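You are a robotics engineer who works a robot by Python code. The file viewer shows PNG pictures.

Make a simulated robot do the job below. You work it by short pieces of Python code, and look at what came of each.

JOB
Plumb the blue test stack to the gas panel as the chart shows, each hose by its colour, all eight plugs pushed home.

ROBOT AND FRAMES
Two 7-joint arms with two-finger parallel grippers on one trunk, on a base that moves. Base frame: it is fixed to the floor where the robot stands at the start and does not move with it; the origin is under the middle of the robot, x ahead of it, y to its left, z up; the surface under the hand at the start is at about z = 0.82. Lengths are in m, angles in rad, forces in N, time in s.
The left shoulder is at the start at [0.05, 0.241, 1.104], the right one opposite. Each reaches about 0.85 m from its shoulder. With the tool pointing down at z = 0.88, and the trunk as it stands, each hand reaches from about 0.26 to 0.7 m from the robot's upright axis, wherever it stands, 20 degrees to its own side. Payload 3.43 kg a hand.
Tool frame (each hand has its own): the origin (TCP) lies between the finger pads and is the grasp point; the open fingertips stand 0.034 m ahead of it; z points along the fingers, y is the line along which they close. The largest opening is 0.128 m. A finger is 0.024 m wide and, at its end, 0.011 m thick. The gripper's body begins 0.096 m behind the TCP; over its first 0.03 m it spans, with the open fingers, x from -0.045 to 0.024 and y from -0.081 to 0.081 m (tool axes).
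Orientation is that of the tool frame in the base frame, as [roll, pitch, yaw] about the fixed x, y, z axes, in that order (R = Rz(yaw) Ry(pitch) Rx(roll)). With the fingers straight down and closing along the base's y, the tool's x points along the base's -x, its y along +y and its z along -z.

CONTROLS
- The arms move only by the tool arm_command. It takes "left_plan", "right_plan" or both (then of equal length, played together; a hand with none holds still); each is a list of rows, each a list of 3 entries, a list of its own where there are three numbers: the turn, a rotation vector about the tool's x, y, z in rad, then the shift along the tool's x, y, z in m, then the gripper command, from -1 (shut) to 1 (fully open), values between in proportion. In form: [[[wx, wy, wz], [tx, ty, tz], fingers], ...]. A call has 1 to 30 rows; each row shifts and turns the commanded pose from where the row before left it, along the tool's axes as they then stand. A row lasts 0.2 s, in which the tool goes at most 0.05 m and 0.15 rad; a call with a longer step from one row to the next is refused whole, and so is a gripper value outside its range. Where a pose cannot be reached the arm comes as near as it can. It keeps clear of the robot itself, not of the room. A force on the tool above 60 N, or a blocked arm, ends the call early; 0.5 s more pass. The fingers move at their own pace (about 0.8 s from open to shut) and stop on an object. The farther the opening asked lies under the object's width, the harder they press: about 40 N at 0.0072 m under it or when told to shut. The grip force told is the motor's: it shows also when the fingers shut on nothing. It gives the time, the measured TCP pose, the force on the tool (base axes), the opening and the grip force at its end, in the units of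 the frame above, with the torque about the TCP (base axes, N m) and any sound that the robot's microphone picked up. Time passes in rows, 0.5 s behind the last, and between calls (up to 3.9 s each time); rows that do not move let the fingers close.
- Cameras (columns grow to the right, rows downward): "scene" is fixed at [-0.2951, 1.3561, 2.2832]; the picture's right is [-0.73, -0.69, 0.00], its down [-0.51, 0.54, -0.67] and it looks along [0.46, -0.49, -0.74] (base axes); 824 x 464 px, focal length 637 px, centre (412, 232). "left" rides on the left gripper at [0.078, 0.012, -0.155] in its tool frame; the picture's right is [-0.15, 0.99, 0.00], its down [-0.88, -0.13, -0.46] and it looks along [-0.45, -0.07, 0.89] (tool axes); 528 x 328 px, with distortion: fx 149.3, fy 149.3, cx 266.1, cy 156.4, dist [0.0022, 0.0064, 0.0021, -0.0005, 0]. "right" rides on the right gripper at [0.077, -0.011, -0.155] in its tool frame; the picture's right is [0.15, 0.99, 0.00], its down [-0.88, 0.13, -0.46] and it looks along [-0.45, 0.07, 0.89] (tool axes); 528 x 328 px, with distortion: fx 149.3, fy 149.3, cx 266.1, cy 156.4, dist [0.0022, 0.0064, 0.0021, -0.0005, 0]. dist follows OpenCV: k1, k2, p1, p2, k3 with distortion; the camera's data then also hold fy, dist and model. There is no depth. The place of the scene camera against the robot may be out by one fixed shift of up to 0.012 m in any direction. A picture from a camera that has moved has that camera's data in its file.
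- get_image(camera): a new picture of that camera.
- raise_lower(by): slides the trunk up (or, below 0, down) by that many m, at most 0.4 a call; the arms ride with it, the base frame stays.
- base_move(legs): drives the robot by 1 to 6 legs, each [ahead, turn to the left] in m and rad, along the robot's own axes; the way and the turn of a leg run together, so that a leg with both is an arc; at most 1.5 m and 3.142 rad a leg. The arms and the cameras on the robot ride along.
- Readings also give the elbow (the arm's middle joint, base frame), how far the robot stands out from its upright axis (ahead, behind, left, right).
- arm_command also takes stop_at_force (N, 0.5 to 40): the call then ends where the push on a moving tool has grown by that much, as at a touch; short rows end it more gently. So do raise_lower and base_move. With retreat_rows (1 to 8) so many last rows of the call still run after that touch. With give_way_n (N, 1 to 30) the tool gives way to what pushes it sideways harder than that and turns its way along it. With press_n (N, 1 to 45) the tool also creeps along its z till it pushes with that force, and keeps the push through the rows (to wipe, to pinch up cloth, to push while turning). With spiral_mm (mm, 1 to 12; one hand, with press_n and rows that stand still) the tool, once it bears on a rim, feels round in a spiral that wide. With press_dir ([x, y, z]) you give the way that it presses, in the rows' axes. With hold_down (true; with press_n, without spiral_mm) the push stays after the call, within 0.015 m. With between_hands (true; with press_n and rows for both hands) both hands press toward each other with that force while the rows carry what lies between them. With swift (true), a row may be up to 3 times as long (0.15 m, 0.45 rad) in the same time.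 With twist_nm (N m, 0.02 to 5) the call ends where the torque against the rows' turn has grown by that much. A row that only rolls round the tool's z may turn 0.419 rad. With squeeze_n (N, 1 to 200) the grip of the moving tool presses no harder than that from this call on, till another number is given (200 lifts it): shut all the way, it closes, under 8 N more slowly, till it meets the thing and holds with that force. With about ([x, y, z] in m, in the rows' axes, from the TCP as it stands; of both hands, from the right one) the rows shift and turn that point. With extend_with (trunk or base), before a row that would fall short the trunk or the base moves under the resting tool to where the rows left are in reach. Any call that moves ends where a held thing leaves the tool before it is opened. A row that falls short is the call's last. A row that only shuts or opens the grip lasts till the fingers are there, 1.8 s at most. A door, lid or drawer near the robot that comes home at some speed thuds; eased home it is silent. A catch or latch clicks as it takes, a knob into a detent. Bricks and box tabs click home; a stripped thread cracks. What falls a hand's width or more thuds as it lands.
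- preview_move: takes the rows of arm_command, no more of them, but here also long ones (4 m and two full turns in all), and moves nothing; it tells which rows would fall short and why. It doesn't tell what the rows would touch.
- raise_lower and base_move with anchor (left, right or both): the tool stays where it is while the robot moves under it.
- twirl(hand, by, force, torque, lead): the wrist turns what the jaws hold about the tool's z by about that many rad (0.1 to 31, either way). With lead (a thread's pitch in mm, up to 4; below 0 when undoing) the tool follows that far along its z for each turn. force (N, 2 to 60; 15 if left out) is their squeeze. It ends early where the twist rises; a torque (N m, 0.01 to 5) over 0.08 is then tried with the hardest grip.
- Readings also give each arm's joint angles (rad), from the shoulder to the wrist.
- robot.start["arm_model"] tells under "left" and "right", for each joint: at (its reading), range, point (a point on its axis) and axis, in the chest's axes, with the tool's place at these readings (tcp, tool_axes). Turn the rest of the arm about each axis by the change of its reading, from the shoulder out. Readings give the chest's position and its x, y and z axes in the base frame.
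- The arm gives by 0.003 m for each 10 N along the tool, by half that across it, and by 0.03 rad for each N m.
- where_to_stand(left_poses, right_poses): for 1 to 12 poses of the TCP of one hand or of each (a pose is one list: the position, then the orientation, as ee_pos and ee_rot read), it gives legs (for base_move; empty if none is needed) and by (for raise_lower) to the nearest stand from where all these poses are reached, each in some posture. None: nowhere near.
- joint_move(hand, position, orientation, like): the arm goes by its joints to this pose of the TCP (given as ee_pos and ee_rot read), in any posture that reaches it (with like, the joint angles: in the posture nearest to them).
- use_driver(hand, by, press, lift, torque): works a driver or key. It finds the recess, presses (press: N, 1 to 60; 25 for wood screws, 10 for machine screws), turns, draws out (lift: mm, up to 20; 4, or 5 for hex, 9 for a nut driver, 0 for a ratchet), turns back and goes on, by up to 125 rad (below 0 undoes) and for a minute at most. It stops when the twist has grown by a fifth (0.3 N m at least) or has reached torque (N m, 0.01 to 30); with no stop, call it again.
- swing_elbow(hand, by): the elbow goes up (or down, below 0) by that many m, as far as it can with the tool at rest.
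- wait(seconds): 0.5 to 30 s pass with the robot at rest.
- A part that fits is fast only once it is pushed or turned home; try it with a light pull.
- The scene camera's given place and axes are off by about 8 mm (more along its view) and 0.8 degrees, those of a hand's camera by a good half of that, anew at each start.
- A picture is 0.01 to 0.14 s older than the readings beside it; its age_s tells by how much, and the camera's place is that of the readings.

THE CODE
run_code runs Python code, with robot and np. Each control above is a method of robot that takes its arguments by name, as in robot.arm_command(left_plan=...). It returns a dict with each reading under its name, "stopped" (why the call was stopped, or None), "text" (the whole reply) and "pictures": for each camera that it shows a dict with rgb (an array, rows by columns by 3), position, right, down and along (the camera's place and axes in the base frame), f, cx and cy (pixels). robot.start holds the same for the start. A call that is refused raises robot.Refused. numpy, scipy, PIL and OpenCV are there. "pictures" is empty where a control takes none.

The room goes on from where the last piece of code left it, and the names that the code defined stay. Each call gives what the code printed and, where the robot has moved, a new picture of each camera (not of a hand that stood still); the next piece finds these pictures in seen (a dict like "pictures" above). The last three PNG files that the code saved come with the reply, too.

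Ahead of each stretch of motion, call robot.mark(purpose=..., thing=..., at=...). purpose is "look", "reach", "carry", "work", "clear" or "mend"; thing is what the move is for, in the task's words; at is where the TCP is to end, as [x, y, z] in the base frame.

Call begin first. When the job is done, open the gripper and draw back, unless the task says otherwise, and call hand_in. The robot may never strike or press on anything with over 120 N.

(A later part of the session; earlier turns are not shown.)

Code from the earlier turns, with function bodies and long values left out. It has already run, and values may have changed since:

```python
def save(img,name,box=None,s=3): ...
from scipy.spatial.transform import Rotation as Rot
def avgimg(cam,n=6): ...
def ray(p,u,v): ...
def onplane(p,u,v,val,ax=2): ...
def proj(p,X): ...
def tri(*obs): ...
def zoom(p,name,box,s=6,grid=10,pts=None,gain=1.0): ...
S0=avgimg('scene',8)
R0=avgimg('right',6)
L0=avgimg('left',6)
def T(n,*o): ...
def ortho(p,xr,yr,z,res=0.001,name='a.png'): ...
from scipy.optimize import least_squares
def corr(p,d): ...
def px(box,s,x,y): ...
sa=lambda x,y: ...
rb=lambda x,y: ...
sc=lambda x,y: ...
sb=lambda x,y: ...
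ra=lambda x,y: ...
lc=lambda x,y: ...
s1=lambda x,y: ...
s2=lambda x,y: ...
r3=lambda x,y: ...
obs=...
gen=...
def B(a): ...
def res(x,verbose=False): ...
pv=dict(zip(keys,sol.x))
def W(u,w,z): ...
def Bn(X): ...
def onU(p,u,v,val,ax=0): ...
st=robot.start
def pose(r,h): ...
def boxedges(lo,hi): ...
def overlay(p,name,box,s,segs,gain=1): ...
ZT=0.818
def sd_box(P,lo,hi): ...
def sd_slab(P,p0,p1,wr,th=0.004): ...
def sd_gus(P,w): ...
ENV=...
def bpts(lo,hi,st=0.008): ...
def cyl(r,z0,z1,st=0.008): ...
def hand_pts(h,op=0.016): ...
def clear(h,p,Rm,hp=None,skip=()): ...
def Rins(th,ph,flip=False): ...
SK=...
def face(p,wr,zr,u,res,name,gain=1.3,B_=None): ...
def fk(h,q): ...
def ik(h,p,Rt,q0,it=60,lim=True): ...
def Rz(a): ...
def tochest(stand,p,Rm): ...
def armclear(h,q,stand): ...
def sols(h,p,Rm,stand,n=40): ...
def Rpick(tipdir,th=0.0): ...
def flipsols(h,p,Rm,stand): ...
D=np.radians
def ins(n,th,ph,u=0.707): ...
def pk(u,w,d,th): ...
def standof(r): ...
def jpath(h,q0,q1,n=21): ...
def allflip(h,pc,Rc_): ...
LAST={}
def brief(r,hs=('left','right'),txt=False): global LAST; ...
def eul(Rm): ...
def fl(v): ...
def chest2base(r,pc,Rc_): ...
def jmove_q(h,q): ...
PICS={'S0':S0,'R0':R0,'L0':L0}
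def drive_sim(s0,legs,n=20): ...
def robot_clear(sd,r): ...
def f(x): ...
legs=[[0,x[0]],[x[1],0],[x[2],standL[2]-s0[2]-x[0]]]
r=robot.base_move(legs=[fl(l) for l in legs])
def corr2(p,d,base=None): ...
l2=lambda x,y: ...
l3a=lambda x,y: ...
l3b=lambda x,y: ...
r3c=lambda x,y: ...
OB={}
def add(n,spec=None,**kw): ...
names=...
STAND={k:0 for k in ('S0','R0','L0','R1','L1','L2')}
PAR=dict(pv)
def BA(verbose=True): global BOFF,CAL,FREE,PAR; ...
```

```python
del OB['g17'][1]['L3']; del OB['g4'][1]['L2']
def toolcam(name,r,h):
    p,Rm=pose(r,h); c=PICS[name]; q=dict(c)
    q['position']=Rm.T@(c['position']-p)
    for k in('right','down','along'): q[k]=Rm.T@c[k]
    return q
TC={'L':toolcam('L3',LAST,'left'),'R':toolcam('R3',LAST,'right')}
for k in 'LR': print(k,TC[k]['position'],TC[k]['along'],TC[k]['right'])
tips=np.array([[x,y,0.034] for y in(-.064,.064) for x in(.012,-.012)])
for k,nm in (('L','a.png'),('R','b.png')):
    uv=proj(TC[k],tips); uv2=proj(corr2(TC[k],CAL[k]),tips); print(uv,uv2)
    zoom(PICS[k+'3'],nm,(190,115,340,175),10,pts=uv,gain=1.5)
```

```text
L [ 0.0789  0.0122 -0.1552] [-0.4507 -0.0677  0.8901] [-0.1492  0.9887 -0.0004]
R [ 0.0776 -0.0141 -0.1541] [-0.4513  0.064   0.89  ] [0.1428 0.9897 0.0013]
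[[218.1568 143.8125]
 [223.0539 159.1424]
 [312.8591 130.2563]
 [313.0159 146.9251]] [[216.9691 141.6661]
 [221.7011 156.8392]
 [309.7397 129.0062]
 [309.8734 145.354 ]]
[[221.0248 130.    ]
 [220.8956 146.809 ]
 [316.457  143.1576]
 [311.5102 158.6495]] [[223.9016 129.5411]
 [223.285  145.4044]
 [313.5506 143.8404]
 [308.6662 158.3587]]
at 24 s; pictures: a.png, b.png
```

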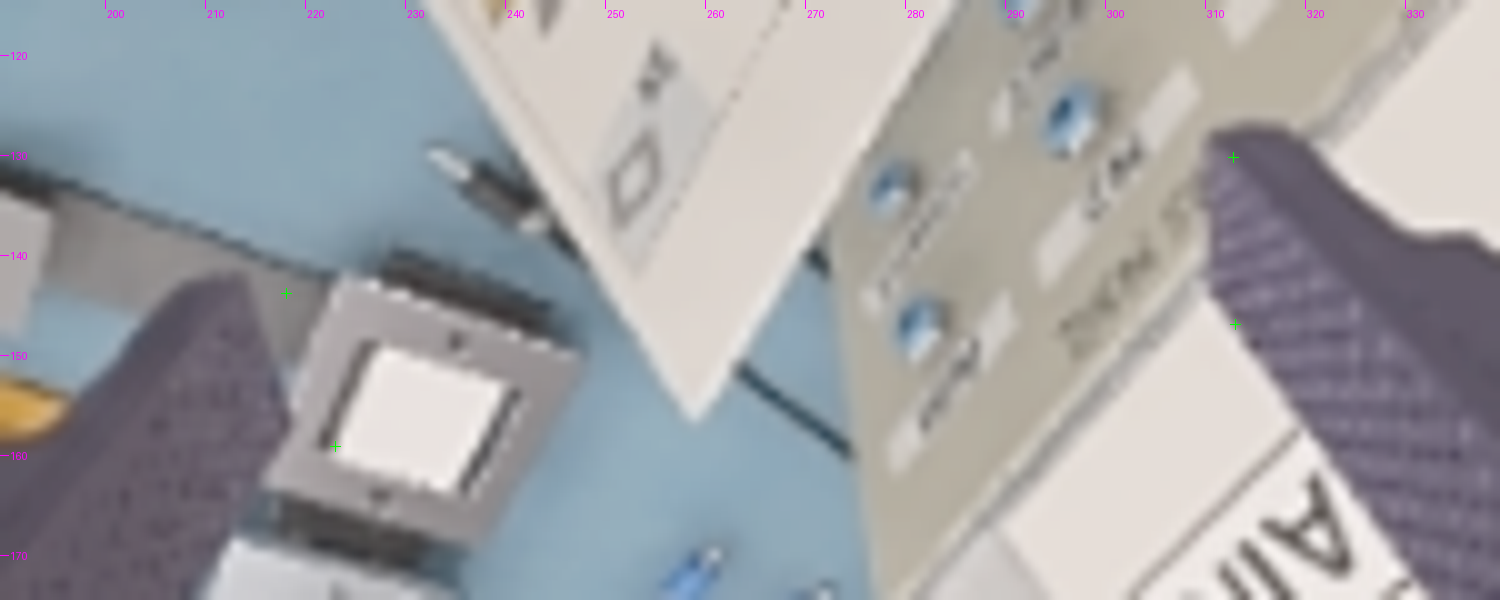

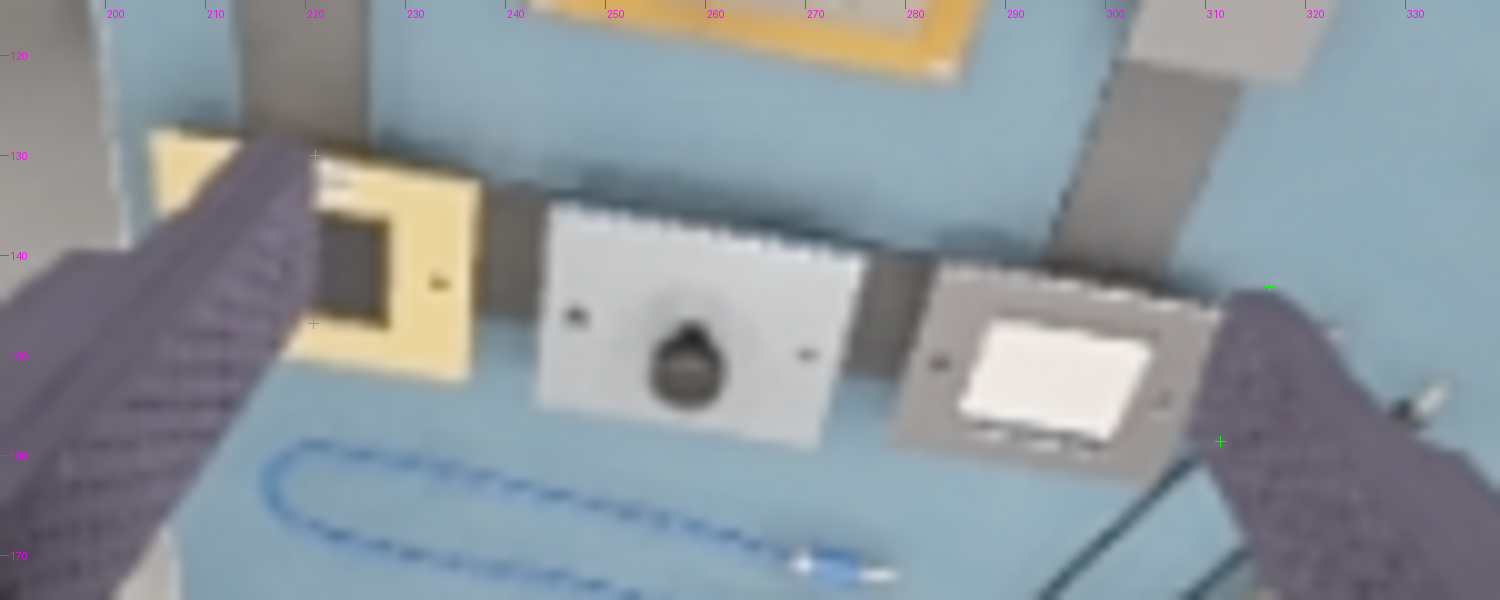

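```python
def avgimg(cam,n=5):
    L=[robot.get_image(camera=cam) for i in range(n)]
    p=dict(L[-1]['pictures'][cam]); 
    p['rgb']=np.clip(np.mean([l['pictures'][cam]['rgb'].astype(float) for l in L],0)+.5,0,255).astype(np.uint8)
    p['rd']={k:v for k,v in L[-1].items() if k!='pictures'}
    return p
for h in ('left','right'):
    for i in range(2):
        g=robot.get_image(camera=h); 
        if h+'_ee_pos' in g:
            PICS['tmp']=g['pictures'][h]; c=toolcam('tmp',g,h); print(h,c['position'],c['along'],c['right'],g['time_s'],g[h+'_ee_pos'])
        else: print(g.keys(),g['pictures'][h]['position'],seen[h]['position'])
for h,k in (('left','L'),('right','R')):
    PICS['tmp']=st['pictures'][h]; c=toolcam('tmp',st,h); print(c['position'],c['along'],c['right'])
```

```text
dict_keys(['stopped', 'text', 'taken', 'pictures']) [0.4258 0.6056 1.2988] [0.4258 0.6056 1.2988]
dict_keys(['stopped', 'text', 'taken', 'pictures']) [0.4258 0.6056 1.2988] [0.4258 0.6056 1.2988]
dict_keys(['stopped', 'text', 'taken', 'pictures']) [ 0.2504 -0.0194  1.3085] [ 0.2504 -0.0194  1.3085]
dict_keys(['stopped', 'text', 'taken', 'pictures']) [ 0.2504 -0.0194  1.3085] [ 0.2504 -0.0194  1.3085]
[ 0.0779  0.0097 -0.1536] [-0.45   -0.0651  0.8906] [-0.1454  0.9894 -0.0012]
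[ 0.0766 -0.0108 -0.1543] [-0.452   0.0644  0.8897] [0.1453 0.9893 0.0022]
at 24 s; pictures: none, as the robot has not moved
```

```python
def mkcam(pos,al,ri,src):
    al=np.array(al)/np.linalg.norm(al);ri=np.array(ri)-al*(al@np.array(ri));ri/=np.linalg.norm(ri)
    q={k:src[k] for k in('f','fy','cx','cy','dist')};q.update(position=np.array(pos),along=al,right=ri,down=np.cross(al,ri));return q
TC={'L':mkcam((.078,.0116,-.1548),(-.4505,-.0664,.8903),(-.1473,.989,0),L0),'R':mkcam((.0772,-.0114,-.1546),(-.4516,.0655,.8898),(.1455,.9893,.001),R0)}
TIP={'L':[(213.8,141.6),(218.3,157.0),(310.3,127.6),(310.0,143.2)],'R':[(220.8,129.5),(221.0,145.0),(312.5,143.4),(308.3,157.5)]}
PAR.update(fx=0.0115,fz=0.034)
def BA(verbose=True):
    global CAL,PAR,BOFF,FREE,PN
    ks=list(PAR); fr=[n for n in OB if OB[n][0] is None]; ns=max(STAND.values())
    pcs=sorted({c for n in OB for c in OB[n][1] if c[0]!='S'})
    G0=[tri(*[(PICS[c],*uv) for c,uv in OB[n][1].items()])[0] for n in fr]
    cs={n:compile('('+','.join(OB[n][0])+')','','eval') for n in OB if OB[n][0]}
    def rs(x,vb=False):
        v=dict(zip(ks,x));n=len(ks);d=x[n:n+18].reshape(3,6);n+=18
        bo=np.vstack([np.zeros(3),x[n:n+3*ns].reshape(-1,3)]);n+=3*ns
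        pn=dict(zip(pcs,x[n:n+6*len(pcs)].reshape(-1,6)));n+=6*len(pcs);G=dict(zip(fr,x[n:].reshape(-1,3)))
        byp={};Bm=B(v['a'])
        for nm,(s,o) in OB.items():
            X=G[nm] if s is None else Bm@np.array(eval(cs[nm],{},v))
            for c,uv in o.items(): byp.setdefault(c,[]).append((nm,X,uv))
        r=[]
        for c,L in byp.items():
            cam=corr2(PICS[c],d['SRL'.index(c[0])]+pn.get(c,0),bo[STAND[c]])
            e=proj(cam,np.array([l[1] for l in L]))-np.array([l[2] for l in L]); r+=list(e.ravel()/0.4)
            if vb:
                for l,ee in zip(L,e):
                    if np.abs(ee).max()>1.0: print(c,l[0],np.round(ee,1))
        for k in 'LR':
            e=proj(corr2(TC[k],d['SRL'.index(k)]),np.array([[xx,y,v['fz']] for y in(-.064,.064) for xx in(v['fx'],-v['fx'])]))-np.array(TIP[k]); r+=list(e.ravel()/0.4)
            if vb: print(k,'tips',np.round(e.ravel(),1))
        r+=list(d[0,:3]/0.009)+list(d[0,3:]/0.012)+list((d[1:,:3]/[.003,.003,.006]).ravel())+list(d[1:,3:].ravel()/0.008)+list((bo[1:]/[.001,.001,.001]).ravel())
        for c in pcs: r+=list(pn[c][:3]/0.0008)+list(pn[c][3:]/0.002)
        r+=[(v['zt']-0.82)/0.01,(v['fz']-0.034)/0.001]+[(v[k]-PAR[k])/1.0 for k in ks]
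        if vb: return v,d,bo,G,pn
        return np.array(r)
    s=least_squares(rs,np.r_[[PAR[k] for k in ks],np.zeros(18+3*ns+6*len(pcs)),np.ravel(G0)],loss='soft_l1',x_scale=0.01,max_nfev=30)
    PAR,d,BOFF,FREE,PN=rs(s.x,True); CAL=dict(zip('SRL',d))
    print({k:round(float(v),4) for k,v in PAR.items()}); print(d); print(BOFF)
BA()
```

```text
S0 cBL [-1.  0.]
S0 hTR [ 0.2 -1.3]
S0 pTR [-0.7 -2.4]
L2 hTR [2.3 0.3]
L2 pBR [-1.2  0.1]
L3 pBR [ 1.3 -0.4]
R3 cBR [-0.7 -1.3]
L tips [-0.5  0.1  0.  -0.3 -0.1  0.   0.4  0.7]
R tips [ 0.5  0.  -0.1 -0.2  0.2  0.1 -0.1  0.1]
{'a': 0.21, 'zt': 0.8101, 'ue': 0.3112, 'wr': -0.2977, 'cu': 0.4812, 'cwr': 0.3255, 'cwl': 0.7511, 'ctu': 0.6335, 'ctz': 1.0758, 'fu': 0.673, 'us': 0.7338, 'zu': 0.9368, 'zl': 0.8598, 'wH2': 0.4389, 'dw': 0.081, 'uf': 0.7389, 'zh': 1.0283, 'whl': 0.7773, 'whr': 0.2242, 'ub': 0.9282, 'pu': 0.7433, 'ptu': 0.8912, 'ptz': 1.298, 'pwl': 0.715, 'pwr': 0.2852, 'uss': 0.7387, 'ws1': 0.7062, 'ws2': 0.6092, 'zsu': 0.9384, 'zsl': 0.8626, 'ufs': 0.755, 'y1u': 0.4942, 'y1w': 0.2618, 'y2u': 0.4365, 'y2w': 0.2376, 'r1u': 0.4428, 'r1w': 0.6713, 'r2u': 0.3886, 'r2w': 0.6603, 'k1u': 0.6155, 'k1w': 0.1874, 'b2u': 0.7731, 'b2w': 0.0184, 'k2u': 0.636, 'k2w': 0.2431, 'b1u': 0.8338, 'b1w': 0.0132, 'fx': 0.0114, 'fz': 0.0357}
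[[-0.0112  0.0038 -0.0042  0.0024  0.0198 -0.0003]
 [-0.0004 -0.0004 -0.0064 -0.0018  0.0003 -0.0126]
 [ 0.0034  0.0014  0.0056 -0.0014  0.0077  0.004 ]]
[[0.     0.     0.    ]
 [0.     0.0011 0.0008]]
at 24 s; pictures: none, as the robot has not moved
```

```python
def setenv():
    global ZT,SK,US
    P_=PAR; ZT=P_['zt']
    def gus(P,w):
        q=P[:,[0,2]]
        d1=(q-[P_['fu']-.004,ZT])@np.array([0.96,0.28]); d2=(q-[P_['cu'],ZT])@np.array([-0.866,0.5]); d=np.maximum(d1,d2); dw=np.abs(P[:,1]-w)-0.003
        return np.hypot(np.maximum(d,0),np.maximum(dw,0))+np.minimum(np.maximum(d,dw),0)
    ENV.clear(); ENV.update(table=lambda P:sd_box(P,(0.31,-0.295,0.76),(1.0,2,ZT)),
     chart=lambda P:sd_slab(P,(P_['cu'],ZT),(P_['ctu'],P_['ctz']),(P_['cwr'],P_['cwl'])),
     foot=lambda P:sd_box(P,(P_['cu']+.003,P_['cwr'],0.8),(P_['fu'],P_['cwl'],ZT+.004)),
     gusR=lambda P:gus(P,P_['cwr']+.085),gusL=lambda P:gus(P,P_['cwl']-.085),
     house=lambda P:sd_box(P,(P_['uf'],P_['whr'],0.8),(0.93,0.785,P_['zh'])),
     pchart=lambda P:sd_slab(P,(P_['pu'],P_['zh']),(P_['ptu'],P_['ptz']),(P_['pwr'],P_['pwl'])),
     vchart=lambda P:sd_slab(P,(0.745,ZT),(0.897,1.077),(0.865,1.29)),
     vparts=lambda P:sd_box(P,(0.5,0.855,0.8),(0.72,1.3,0.88)),
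     vplate=lambda P:sd_box(P,(0.35,0.83,0.8),(0.72,1.3,0.84)),
     fixture=lambda P:sd_box(P,(0.39,-0.29,0.8),(0.70,0.16,0.86)),
     wall=lambda P:sd_box(P,(0.95,-0.3,0.8),(1.1,2,2)))
    w,dw=P_['wH2'],P_['dw']
    SK=dict(H2IN=(P_['uss'],P_['ws1'],P_['zsu']),AIRIN=(P_['uss'],P_['ws2'],P_['zsu']),SL=(P_['uss'],P_['ws1'],P_['zsl']),SR=(P_['uss'],P_['ws2'],P_['zsl']),
      H2=(P_['us'],w,P_['zu']),N2=(P_['us'],w-dw,P_['zu']),AIR=(P_['us'],w-2*dw,P_['zu']),DRAIN=(P_['us'],w,P_['zl']),VENT=(P_['us'],w-dw,P_['zl']),SAMPLE=(P_['us'],w-2*dw,P_['zl']))
    SK={k:np.array(v) for k,v in SK.items()}
pv['a']=0.21; setenv()
def CAM(p,k=None):
    k=k or ('S' if 'dist' not in p else None); return corr2(p,CAL[k])
# where is the stack's blue face?
c3=CAM(PICS['L3'],'L'); cs=CAM(S0,'S')
for n,a,b in [('bolt TR',l3a(855,403),s1(695,300)),('bolt MR',l3a(692,365),s1(718,476))]:
    X,e=tri((c3,*a),(cs,*b)); print(n,Bn(X),e)
print('blue bottom edge',onU(c3,*l3a(545,378),ZT,2),onU(c3,*l3a(690,150),ZT,2),'panel bottom',onU(c3,*l3a(420,545),ZT,2))
c2=CAM(PICS['L2'],'L')
for n,(t,b0,b1,re) in dict(y1=((329,370),(355,320),(390,225),(403,203)),y2=((179,319),(200,258),(224,155),(233,128))).items():
    Q=[onU(c2,*l2(*q),ZT+.008,2) for q in (t,b0,b1,re)]; d=Q[0]-Q[3]; print(n,np.round(Q,4),np.degrees(np.arctan2(d[1],d[0])),[round(np.linalg.norm(Q[i]-Q[i+1]),4) for i in range(3)])
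print('dia',np.linalg.norm(onU(c2,*l2(352,262),ZT+.008,2)-onU(c2,*l2(394,280),ZT+.008,2)))
for g in (0.016,0.022):
  L=[]
  for th in range(0,21,2):
    for ph in range(58,76,2):
        Rm=Rins(D(th),D(ph))
        c=min(clear('left',SK['SR']-[g+b,0,0]-Rm[:,2]*0.027,Rm,skip=[('fing','house')])[0] for b in (0,0.024))
        L.append((round(c[0],3),th,ph,c[1],c[2]))
  L.sort(reverse=True); print(g,L[:8])
for th in (0,5,10):
    Rm=Rpick(D(-70),D(th)); print(th,clear('left',np.array([PAR['y1u'],PAR['y1w'],ZT+.008])-Rm[:,2]*.027,Rm,hand_pts('left',0.04),skip=[('fing','table')])[:3])
```

```text
bolt TR [0.7463 0.5568 0.9783] [0.0, 0.0]
bolt MR [0.7463 0.5566 0.9023] [0.0005, 0.0005]
blue bottom edge [0.7497 0.5453 0.8101] [0.7498 0.6067 0.8101] panel bottom [0.7434 0.4882 0.8101]
y1 [[0.5047 0.232  0.8181]
 [0.5008 0.2487 0.8181]
 [0.49   0.2747 0.8181]
 [0.489  0.2815 0.8181]] -72.37019607998496 [np.float64(0.0171), np.float64(0.0282), np.float64(0.0068)]
y2 [[0.4498 0.2071 0.8181]
 [0.4439 0.2249 0.8181]
 [0.4317 0.2501 0.8181]
 [0.4294 0.2569 0.8181]] -67.78295911790015 [np.float64(0.0188), np.float64(0.028), np.float64(0.0071)]
dia 0.017089784692369575
0.016 [(0.005, 16, 72, 'cam', 'chart'), (0.004, 18, 74, 'cam', 'chart'), (0.004, 16, 74, 'wrist', 'vparts'), (0.003, 14, 74, 'body', 'house'), (0.003, 14, 72, 'body', 'house'), (0.003, 14, 70, 'body', 'house'), (0.003, 14, 68, 'body', 'house'), (0.002, 16, 70, 'cam', 'chart')]
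0.022 [(0.006, 14, 72, 'cam', 'chart'), (0.005, 12, 72, 'body', 'house'), (0.005, 12, 70, 'body', 'house'), (0.005, 12, 68, 'body', 'house'), (0.004, 16, 74, 'wrist', 'vparts'), (0.004, 14, 74, 'wrist', 'vparts'), (0.004, 14, 70, 'cam', 'chart'), (0.004, 12, 74, 'wrist', 'vparts')]
0 [(0.017608566998191893, 'body', 'chart'), (0.03938529042663963, 'fing', 'chart'), (0.04143741128659367, 'fing', 'foot')]
5 [(0.00923420993925194, 'body', 'chart'), (0.03348495260035454, 'fing', 'chart'), (0.04158804663336972, 'fing', 'foot')]
10 [(0.006879129179397715, 'body', 'chart'), (0.027565631507332652, 'fing', 'chart'), (0.04139628074737198, 'fing', 'foot')]
at 24 s; pictures: none, as the robot has not moved
```

```python
from scipy.spatial.transform import Slerp
from scipy.interpolate import PchipInterpolator
GR={'left':1.0,'right':1.0}
def gv(op): return float(np.clip(op/0.064-1,-1,1))
def cur(h):
    p,Rm=pose(LAST,h); return Bn(p),B(pv['a']).T@Rm
def mkpath(p0,R0_,wps,vp=0.04,vr=0.125,ease=True,smooth=0.03):
    Ps=[p0]+[np.array(w[0],float) for w in wps]; Rs=[R0_]+[w[1] for w in wps]
    RR=Rot.from_matrix(np.array(Rs))
    seg=[max(np.linalg.norm(Ps[i+1]-Ps[i])/vp,(RR[i].inv()*RR[i+1]).magnitude()/vr,1e-3) for i in range(len(wps))]
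    t=np.r_[0,np.cumsum(seg)]; T_=t[-1]
    n=max(1,int(np.ceil(T_+(1.0 if ease and T_>1.5 else 0))))
    v=np.ones(n)
    if ease and n>=3: v[0]=v[-1]=0.5
    s=np.cumsum(v)/v.sum()*T_; s[-1]=T_
    sl=Slerp(t,RR); out=[]
    for x in s:
        hw=min(0.7,x,T_-x); xs=np.clip(x+np.linspace(-hw,hw,7),0,T_)
        P_=np.mean([[np.interp(y,t,[p[k] for p in Ps]) for k in range(3)] for y in xs],0)
        out.append((P_,sl(xs).mean().as_matrix()))
    return out
def torows(p0,R0_,path,g):
    rows=[];p,Rm=p0,R0_
    gs=g if hasattr(g,'__len__') else [g]*len(path)
    for (q,Rq),gg in zip(path,gs):
        rows.append([fl(Rot.from_matrix(Rm.T@Rq).as_rotvec()),fl(Rm.T@(q-p)),float(gg)]); p,Rm=q,Rq
    return rows
def check(h,path,op=0.016,skip=(),vb=True):
    sd=standof(LAST);q=np.array(LAST[h+'_joint angles']);hp=hand_pts(h,op);mc=(9,);ma=(9,);me=0
    for i,(p,Rm) in enumerate(path):
        q,e=ik(h,*tochest(sd,p,Rm),q); me=max(me,e); c=clear(h,p,Rm,hp,skip)[0]; a,el=armclear(h,q,sd)
        mc=min(mc,(round(c[0],4),c[1],c[2],i)); ma=min(ma,(round(a[0],3),a[1],i))
    if vb: print('n',len(path),'hand',mc,'arm',ma,'ikerr',round(me,4),'q',np.round(q,2),'el',np.round(el,2))
    return mc,ma,me
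def go(h,wps,g=None,dry=False,op=0.016,skip=(),vp=0.04,vr=0.125,minc=0.004,extra=0,start=None,**kw):
    p0,R0_=start or cur(h); path=mkpath(p0,R0_,wps,vp,vr); mc,ma,me=check(h,path,op,skip)
    g=GR[h] if g is None else g
    rows=torows(p0,R0_,path,g)+[[[0,0,0],[0,0,0],float(g)]]*extra
    pr=robot.preview_move(**{h+'_plan':rows[:30]})['text']
    if dry or 'every row is in reach' not in pr or mc[0]<minc or ma[0]<0.0:
        print('NOT RUN:',pr); return None
    for i in range(0,len(rows),30):
        r=robot.arm_command(**{h+'_plan':rows[i:i+30]},**kw); GR[h]=g; brief(r,(h,))
        if r['stopped']: break
    p,Rm=cur(h); print('err',np.round((p-path[-1][0])*1000,1),'mm',np.round(Rot.from_matrix(Rm@path[-1][1].T).as_rotvec(degrees=True),2),'deg')
    return r
def mark(purpose,thing,p): robot.mark(purpose=purpose,thing=thing,at=fl(W(*p)))
GOFF=0.020
dirY=D(-67.5); tY=np.array([np.cos(dirY),np.sin(dirY),0]); cY=np.array([0.4372,0.2376,ZT+.0085])
RY=Rpick(dirY,D(13)); pY=cY-tY*(GOFF-0.014)-RY[:,2]*0.028
mark('reach','yellow hose plug',pY)
r=go('left',[((0.50,0.29,1.10),Rpick(D(-62),D(14))),(pY+[0,0,0.075],RY)],g=gv(0.044),op=0.1)
```

```text
n 10 hand (0.0366, 'fing', 'gusR', 1) arm (0.156, 'gusR', 9) ikerr 0.0 q [ 2.05  0.22 -2.12  2.18  1.49 -0.87  1.2 ] el [0.55 0.51 1.32]
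| left joints allow a turn about the tool's z of: [4.189, -1.745]
t 26.5 stand [ 0.1245  0.3849 -0.444   1.1899]
left p [0.4313 0.2507 0.9211] F [-0.  -0.5 -0.1] M [ 0.02  0.01 -0.02] w 0.0438 g 0.1 q [ 2.02  0.24 -2.11  2.19  1.47 -0.88  1.2 ] el [0.55  0.512 1.316]
err [-1.2  1.7  0.2] mm [-0.17  0.09 -0.  ] deg
at 26 s; pictures: scene, left
```

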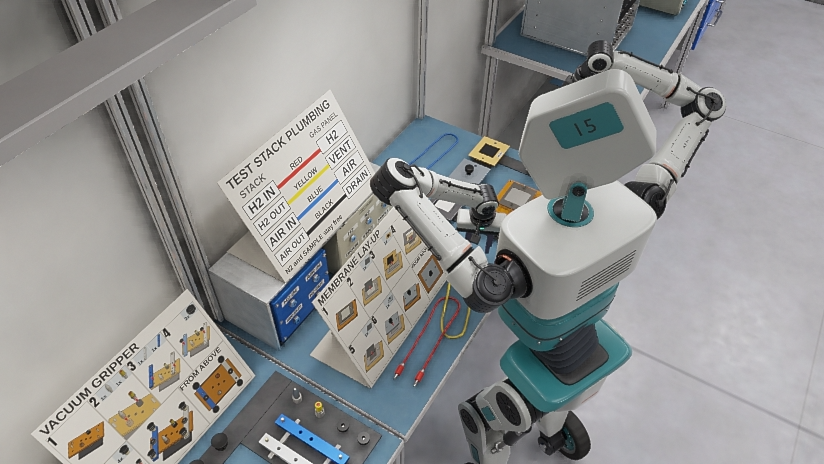

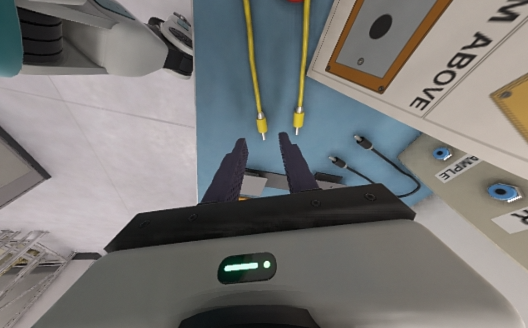

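```python
PICS['L4']=avgimg('left',5); STAND['L4']=1
zoom(PICS['L4'],'a.png',(230,60,330,160),12,gain=1.3)
zoom(PICS['L4'],'b.png',(320,110,528,230),7,gain=1.3)
c4=CAM(PICS['L4'],'L'); print(proj(c4,W(*cY)))
```

```text
[[262.3347 122.466 ]]
at 26 s; pictures: a.png, b.png
```

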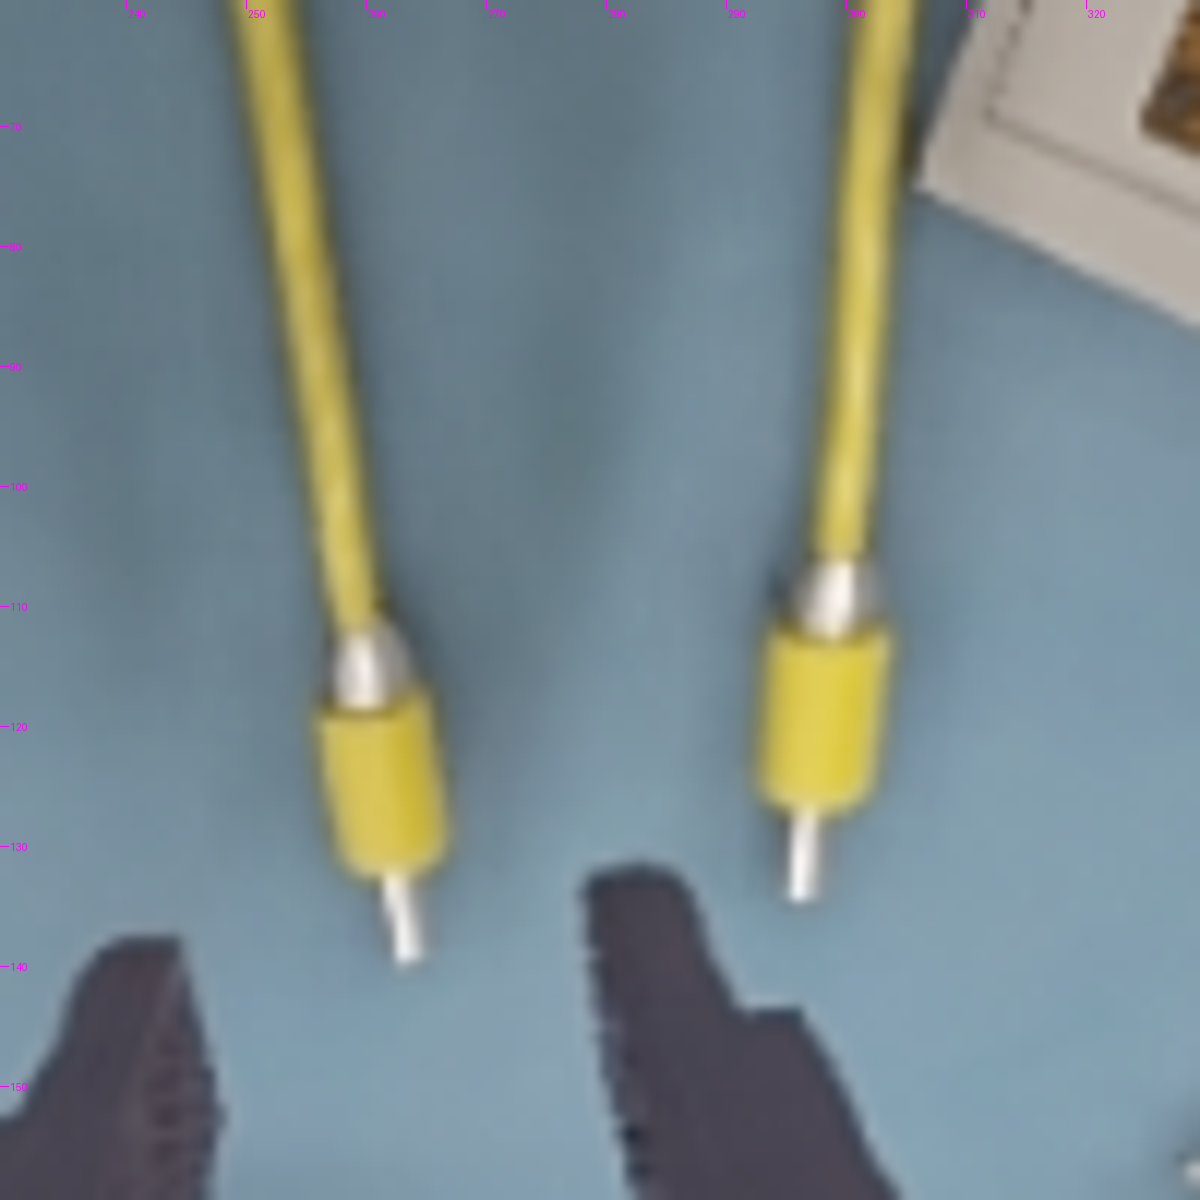

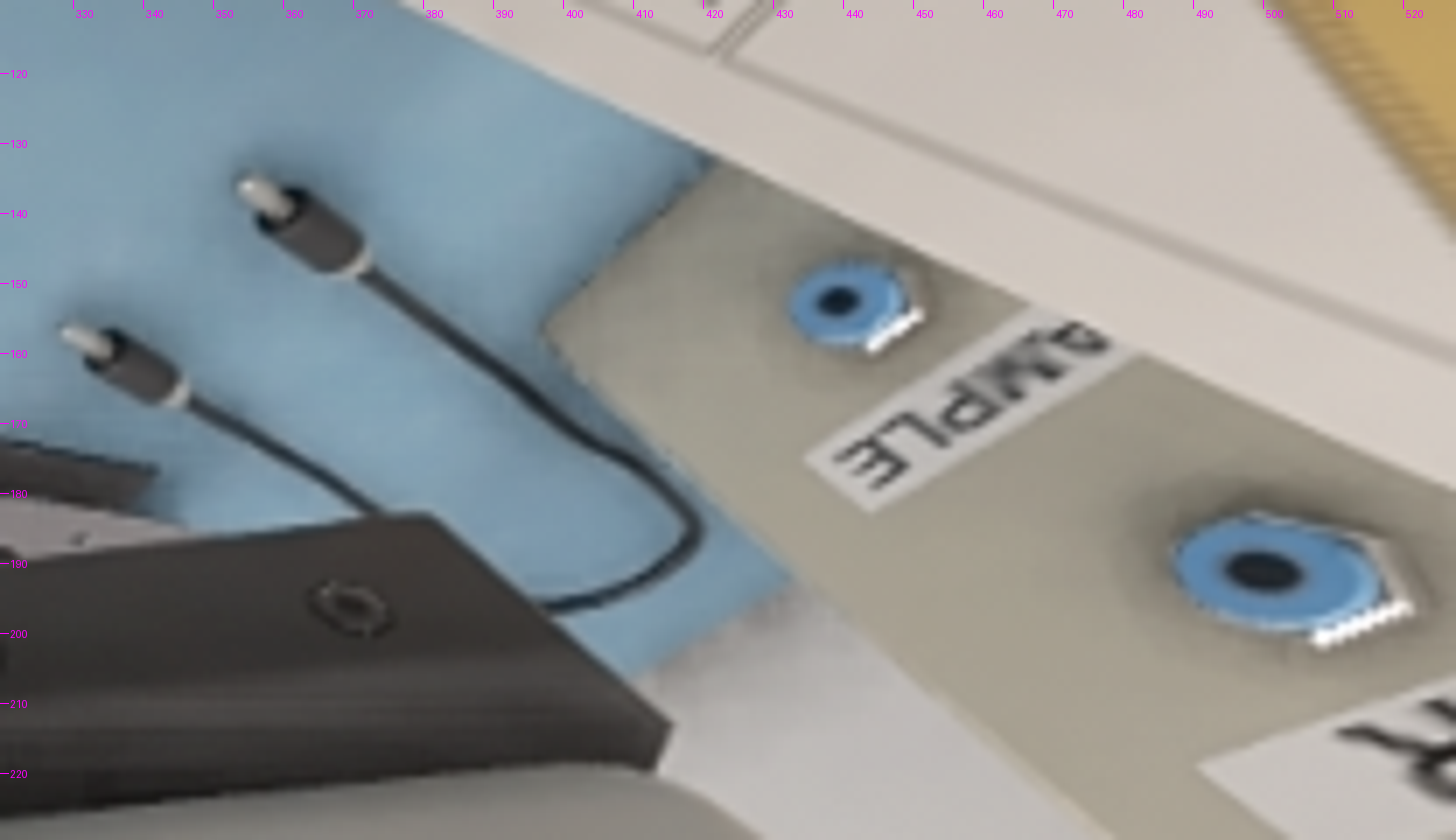

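```python
l4a=lambda x,y:px((230,60),12,x,y); l4b=lambda x,y:px((320,110),7,x,y)
add('y2',L4=l4a(383,780)); add('y1',L4=l4a(823,712)); add('cBR',L4=l4a(917,187))
add('SAMPLE',L4=l4b(838,300)); add('AIR',L4=l4b(1264,572)); add('hBR',L4=l4b(540,325)); add('k2',L4=l4b(310,231)); add('k1',L4=l4b(132,368))
BA(); setenv()
def CAM(p,k,name=None):
    return corr2(p,CAL[k]+(PN.get(name,0) if name else 0),BOFF[STAND[name]] if name else None)
c4=CAM(PICS['L4'],'L')
for n,(t,b0,b1,re) in dict(y2=((408,965),(394,862),(372,700),(355,622)),y1=((800,902),(814,798),(830,625),(840,560))).items():
    Q=[onU(c4,*l4a(*q),ZT+.008,2) for q in (t,b0,b1,re)]; d=Q[0]-Q[3]; print(n,np.round(Q,4),np.degrees(np.arctan2(d[1],d[0])),[round(np.linalg.norm(Q[i]-Q[i+1]),4) for i in range(3)])
print('dia',np.linalg.norm(onU(c4,*l4a(324,785),ZT+.008,2)-onU(c4,*l4a(442,770),ZT+.008,2)))
print('ring',[onU(c4,*l4b(*q),PAR['us'],0) for q in [(1173,560),(1380,590),(1265,517),(1285,632),(1222,568),(1306,578)]])
```

```text
S0 cBL [-1.1  0.1]
S0 fL [-1.3 -0.4]
S0 hTR [ 0.  -1.1]
S0 pTR [-0.7 -2.2]
L2 cTR [-1.  -0.2]
L2 hTR [3.3 0.1]
L2 hBR [-0.1 -1.3]
L3 pBR [ 1.1 -0.2]
R3 cBR [-0.6 -1.1]
L tips [-0.2  0.   0.3 -0.5 -0.2 -0.   0.4  0.5]
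R tips [ 0.3  0.1 -0.3 -0.2  0.1  0.1 -0.2  0. ]
{'a': 0.2098, 'zt': 0.8191, 'ue': 0.3111, 'wr': -0.2933, 'cu': 0.4792, 'cwr': 0.3241, 'cwl': 0.7468, 'ctu': 0.6302, 'ctz': 1.0813, 'fu': 0.669, 'us': 0.7289, 'zu': 0.9446, 'zl': 0.868, 'wH2': 0.4366, 'dw': 0.0804, 'uf': 0.7335, 'zh': 1.0358, 'whl': 0.7773, 'whr': 0.2259, 'ub': 0.9282, 'pu': 0.7375, 'ptu': 0.8858, 'ptz': 1.3006, 'pwl': 0.7117, 'pwr': 0.285, 'uss': 0.7345, 'ws1': 0.7011, 'ws2': 0.6049, 'zsu': 0.9445, 'zsl': 0.8692, 'ufs': 0.755, 'y1u': 0.4916, 'y1w': 0.2612, 'y2u': 0.4347, 'y2w': 0.2372, 'r1u': 0.441, 'r1w': 0.6674, 'r2u': 0.3873, 'r2w': 0.6565, 'k1u': 0.6123, 'k1w': 0.1883, 'b2u': 0.7675, 'b2w': 0.0197, 'k2u': 0.6326, 'k2w': 0.2439, 'b1u': 0.8273, 'b1w': 0.0145, 'fx': 0.0113, 'fz': 0.0338}
[[-0.0163  0.0041  0.008   0.0051  0.0248 -0.0011]
 [-0.0008  0.0001 -0.008  -0.0033  0.003  -0.0115]
 [ 0.0034  0.0021  0.003  -0.0036  0.0071  0.0046]]
[[ 0.      0.      0.    ]
 [-0.0003  0.0004  0.0002]]
y2 [[0.4462 0.2076 0.8271]
 [0.44   0.2246 0.8271]
 [0.4312 0.2484 0.8271]
 [0.4266 0.2587 0.8271]] -68.98400588670884 [np.float64(0.018), np.float64(0.0255), np.float64(0.0113)]
y1 [[0.5004 0.2316 0.8271]
 [0.4959 0.2483 0.8271]
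 [0.4881 0.273  0.8271]
 [0.486  0.2816 0.8271]] -73.94019205855672 [np.float64(0.0173), np.float64(0.0259), np.float64(0.0088)]
dia 0.016666016809094034
ring [array([0.7289, 0.2697, 0.9383]), array([0.7289, 0.2819, 0.9528]), array([0.7289, 0.2826, 0.9383]), array([0.7289, 0.2697, 0.9533]), array([0.7289, 0.2727, 0.9422]), array([0.7289, 0.278 , 0.9479])]
at 26 s; pictures: none, as the robot has not moved
```

```python
def tcp_for_plug(c,dirr,th,back=0.005):
    t=np.array([np.cos(dirr),np.sin(dirr),0]); Rm=Rpick(dirr,th)
    zc=0.034-(0.008-0.012*np.sin(abs(th)))/np.cos(th)   # plug axis along tool z when the tips touch
    return np.array([c[0],c[1],ZT+0.008])-t*back-Rm[:,2]*zc,Rm
def step(h,d,n=1,g=None,rot=(0,0,0),**kw):
    p,Rm=cur(h); g=GR[h] if g is None else g
    rows=[[fl(Rm.T@np.array(rot)/n),fl(Rm.T@np.array(d)/n),float(g)]]*n
    r=robot.arm_command(**{h+'_plan':rows},**kw); GR[h]=g; brief(r,(h,)); return r
def grip(h,g,**kw):
    r=robot.arm_command(**{h+'_plan':[[[0,0,0],[0,0,0],float(g)]]},**kw); GR[h]=g; brief(r,(h,)); return r
pY,RY=tcp_for_plug((0.4356,0.2365),D(-69.3),D(13))
mark('reach','yellow hose plug',pY)
r=go('left',[(pY+[0,0,0.008],RY)],g=gv(0.036),op=0.04,skip=[('fing','table')],vp=0.03)
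r=step('left',(0,0,-0.016),4,stop_at_force=2.5)
print(cur('left')[0]-pY)
```

```text
n 3 hand (0.0578, 'fing', 'fixture', 2) arm (0.118, 'gusR', 2) ikerr 0.0 q [ 1.89  0.17 -2.21  2.13  1.28 -0.83  1.27] el [0.56 0.49 1.28]
| left joints allow a turn about the tool's z of: [3.142, -2.443]
t 27.5 stand [ 0.1246  0.3849 -0.444   1.1903]
left p [0.4314 0.2468 0.8623] F [0.1 0.1 0.7] M [ 0.03 -0.02  0.01] w 0.0355 g 0.1 q [ 1.89  0.17 -2.21  2.13  1.29 -0.83  1.26] el [0.555 0.488 1.276]
err [-0.1 -0.4 -0.6] mm [ 0.04  0.05 -0.13] deg
STOPPED: stopped in row 4 (left hand): the force on the tool changed by as much as was asked; the commanded pose now lies on the row's line, as far along as the tool got
| left joints allow a turn about the tool's z of: [2.793, -2.618]
| stopped in row 4 (left hand): the force on the tool changed by as much as was asked; the commanded pose now lies on the row's line, as far along as the tool got
t 28.8 stand [ 0.1244  0.3848 -0.444   1.1902]
left p [0.4342 0.2475 0.8552] F [-0.1  0.8  1.6] M [0.01 0.01 0.01] w 0.0358 g 0.1 q [ 1.87  0.17 -2.22  2.11  1.26 -0.83  1.27] el [0.559 0.483 1.269]
[0.0027 0.0003 0.0003]
at 29 s; pictures: scene, left
```

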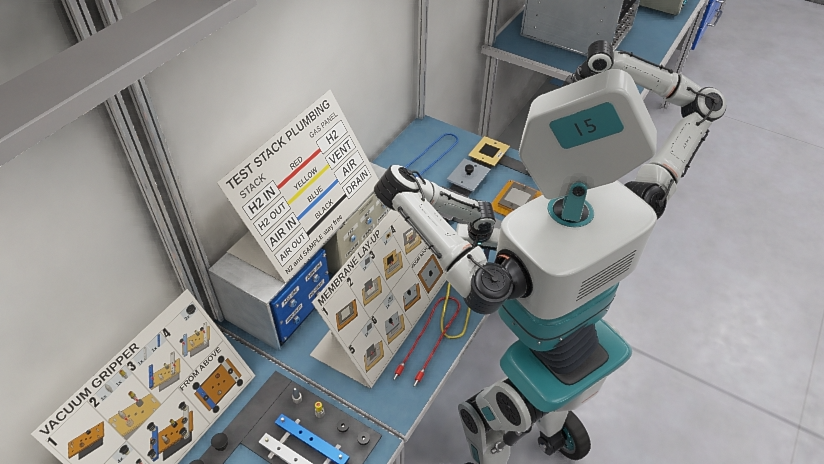

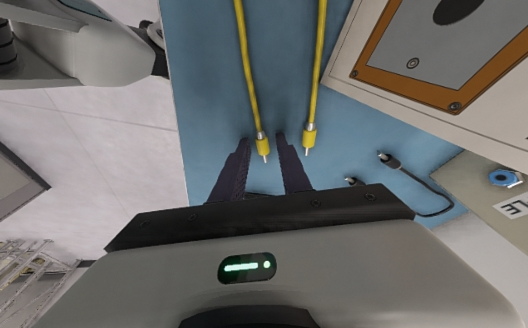

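```python
PICS['L5']=avgimg('left',3); STAND['L5']=1
r=grip('left',-1)
PICS['L6']=avgimg('left',5)
TL=corr2(TC['L'],CAL['L']); TR_=corr2(TC['R'],CAL['R']); TCAM={'left':TL,'right':TR_}
def plugpts(c,ax):  # tool frame: c = body centre, ax = unit vector to the tip
    return [c+ax*s for s in (0.031,0.013,-0.013,-0.024)]
th=D(13); axL=np.array([-np.cos(th),0,np.sin(th)]); zc=0.034-(0.008-0.012*np.sin(th))/np.cos(th); cL=np.array([0,0,zc])+axL*0.005
zoom(PICS['L6'],'a.png',(235,110,295,180),16,pts=proj(TL,np.array(plugpts(cL,axL))),gain=1.3)
```

```text
| left joints allow a turn about the tool's z of: [2.793, -2.618]
t 29.5 stand [ 0.1245  0.3848 -0.444   1.1903]
left p [0.4338 0.248  0.8552] F [-0.6  0.9 -0.9] M [-0.03  0.01  0.  ] w 0.0144 g 40.0 q [ 1.87  0.17 -2.22  2.12  1.26 -0.83  1.27] el [0.559 0.483 1.269]
at 30 s; pictures: scene, left, a.png
```

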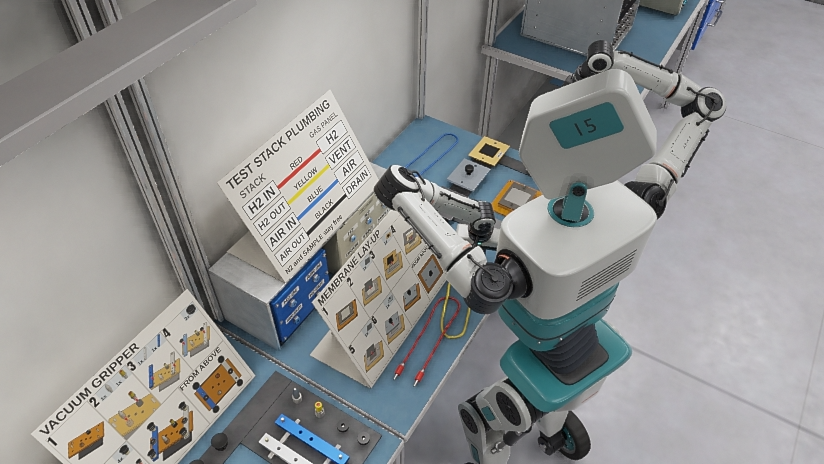

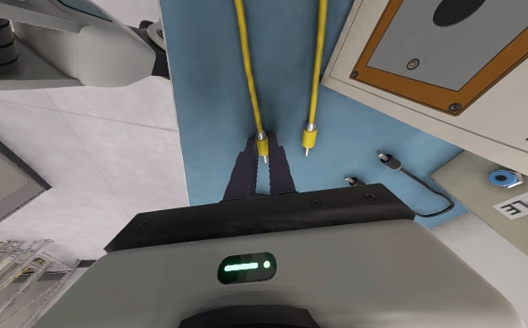

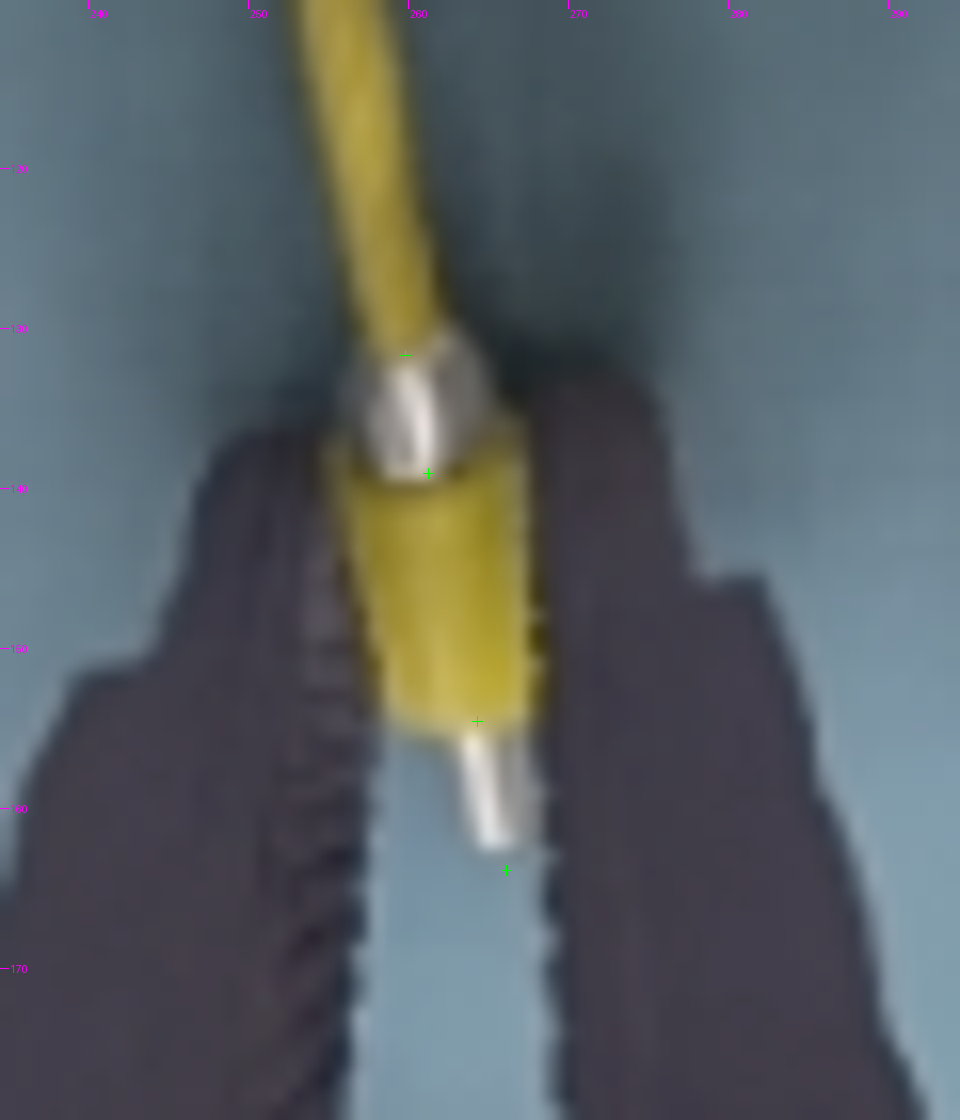

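```python
PICS['R4']=avgimg('right',5); cR=CAM(PICS['R4'],'R')
p,Rm=pose(LAST,'left'); segs=[]
for lo,hi,col in [((-.024,-.07,-.145),(.024,.07,-.096),(255,0,0)),((-.045,-.035,-.145),(-.024,.035,-.10),(0,255,0)),((.064,-.004,-.182),(.1,.028,-.147),(255,255,0))]:
    segs+=[(p+Rm@a,p+Rm@b,col) for a,b in boxedges(lo,hi)]
overlay(cR,'a.png',(330,90,528,240),8,segs,gain=1.5)
zoom(cR,'b.png',(330,90,528,240),8,gain=1.5)
```

```text
at 30 s; pictures: a.png, b.png
```

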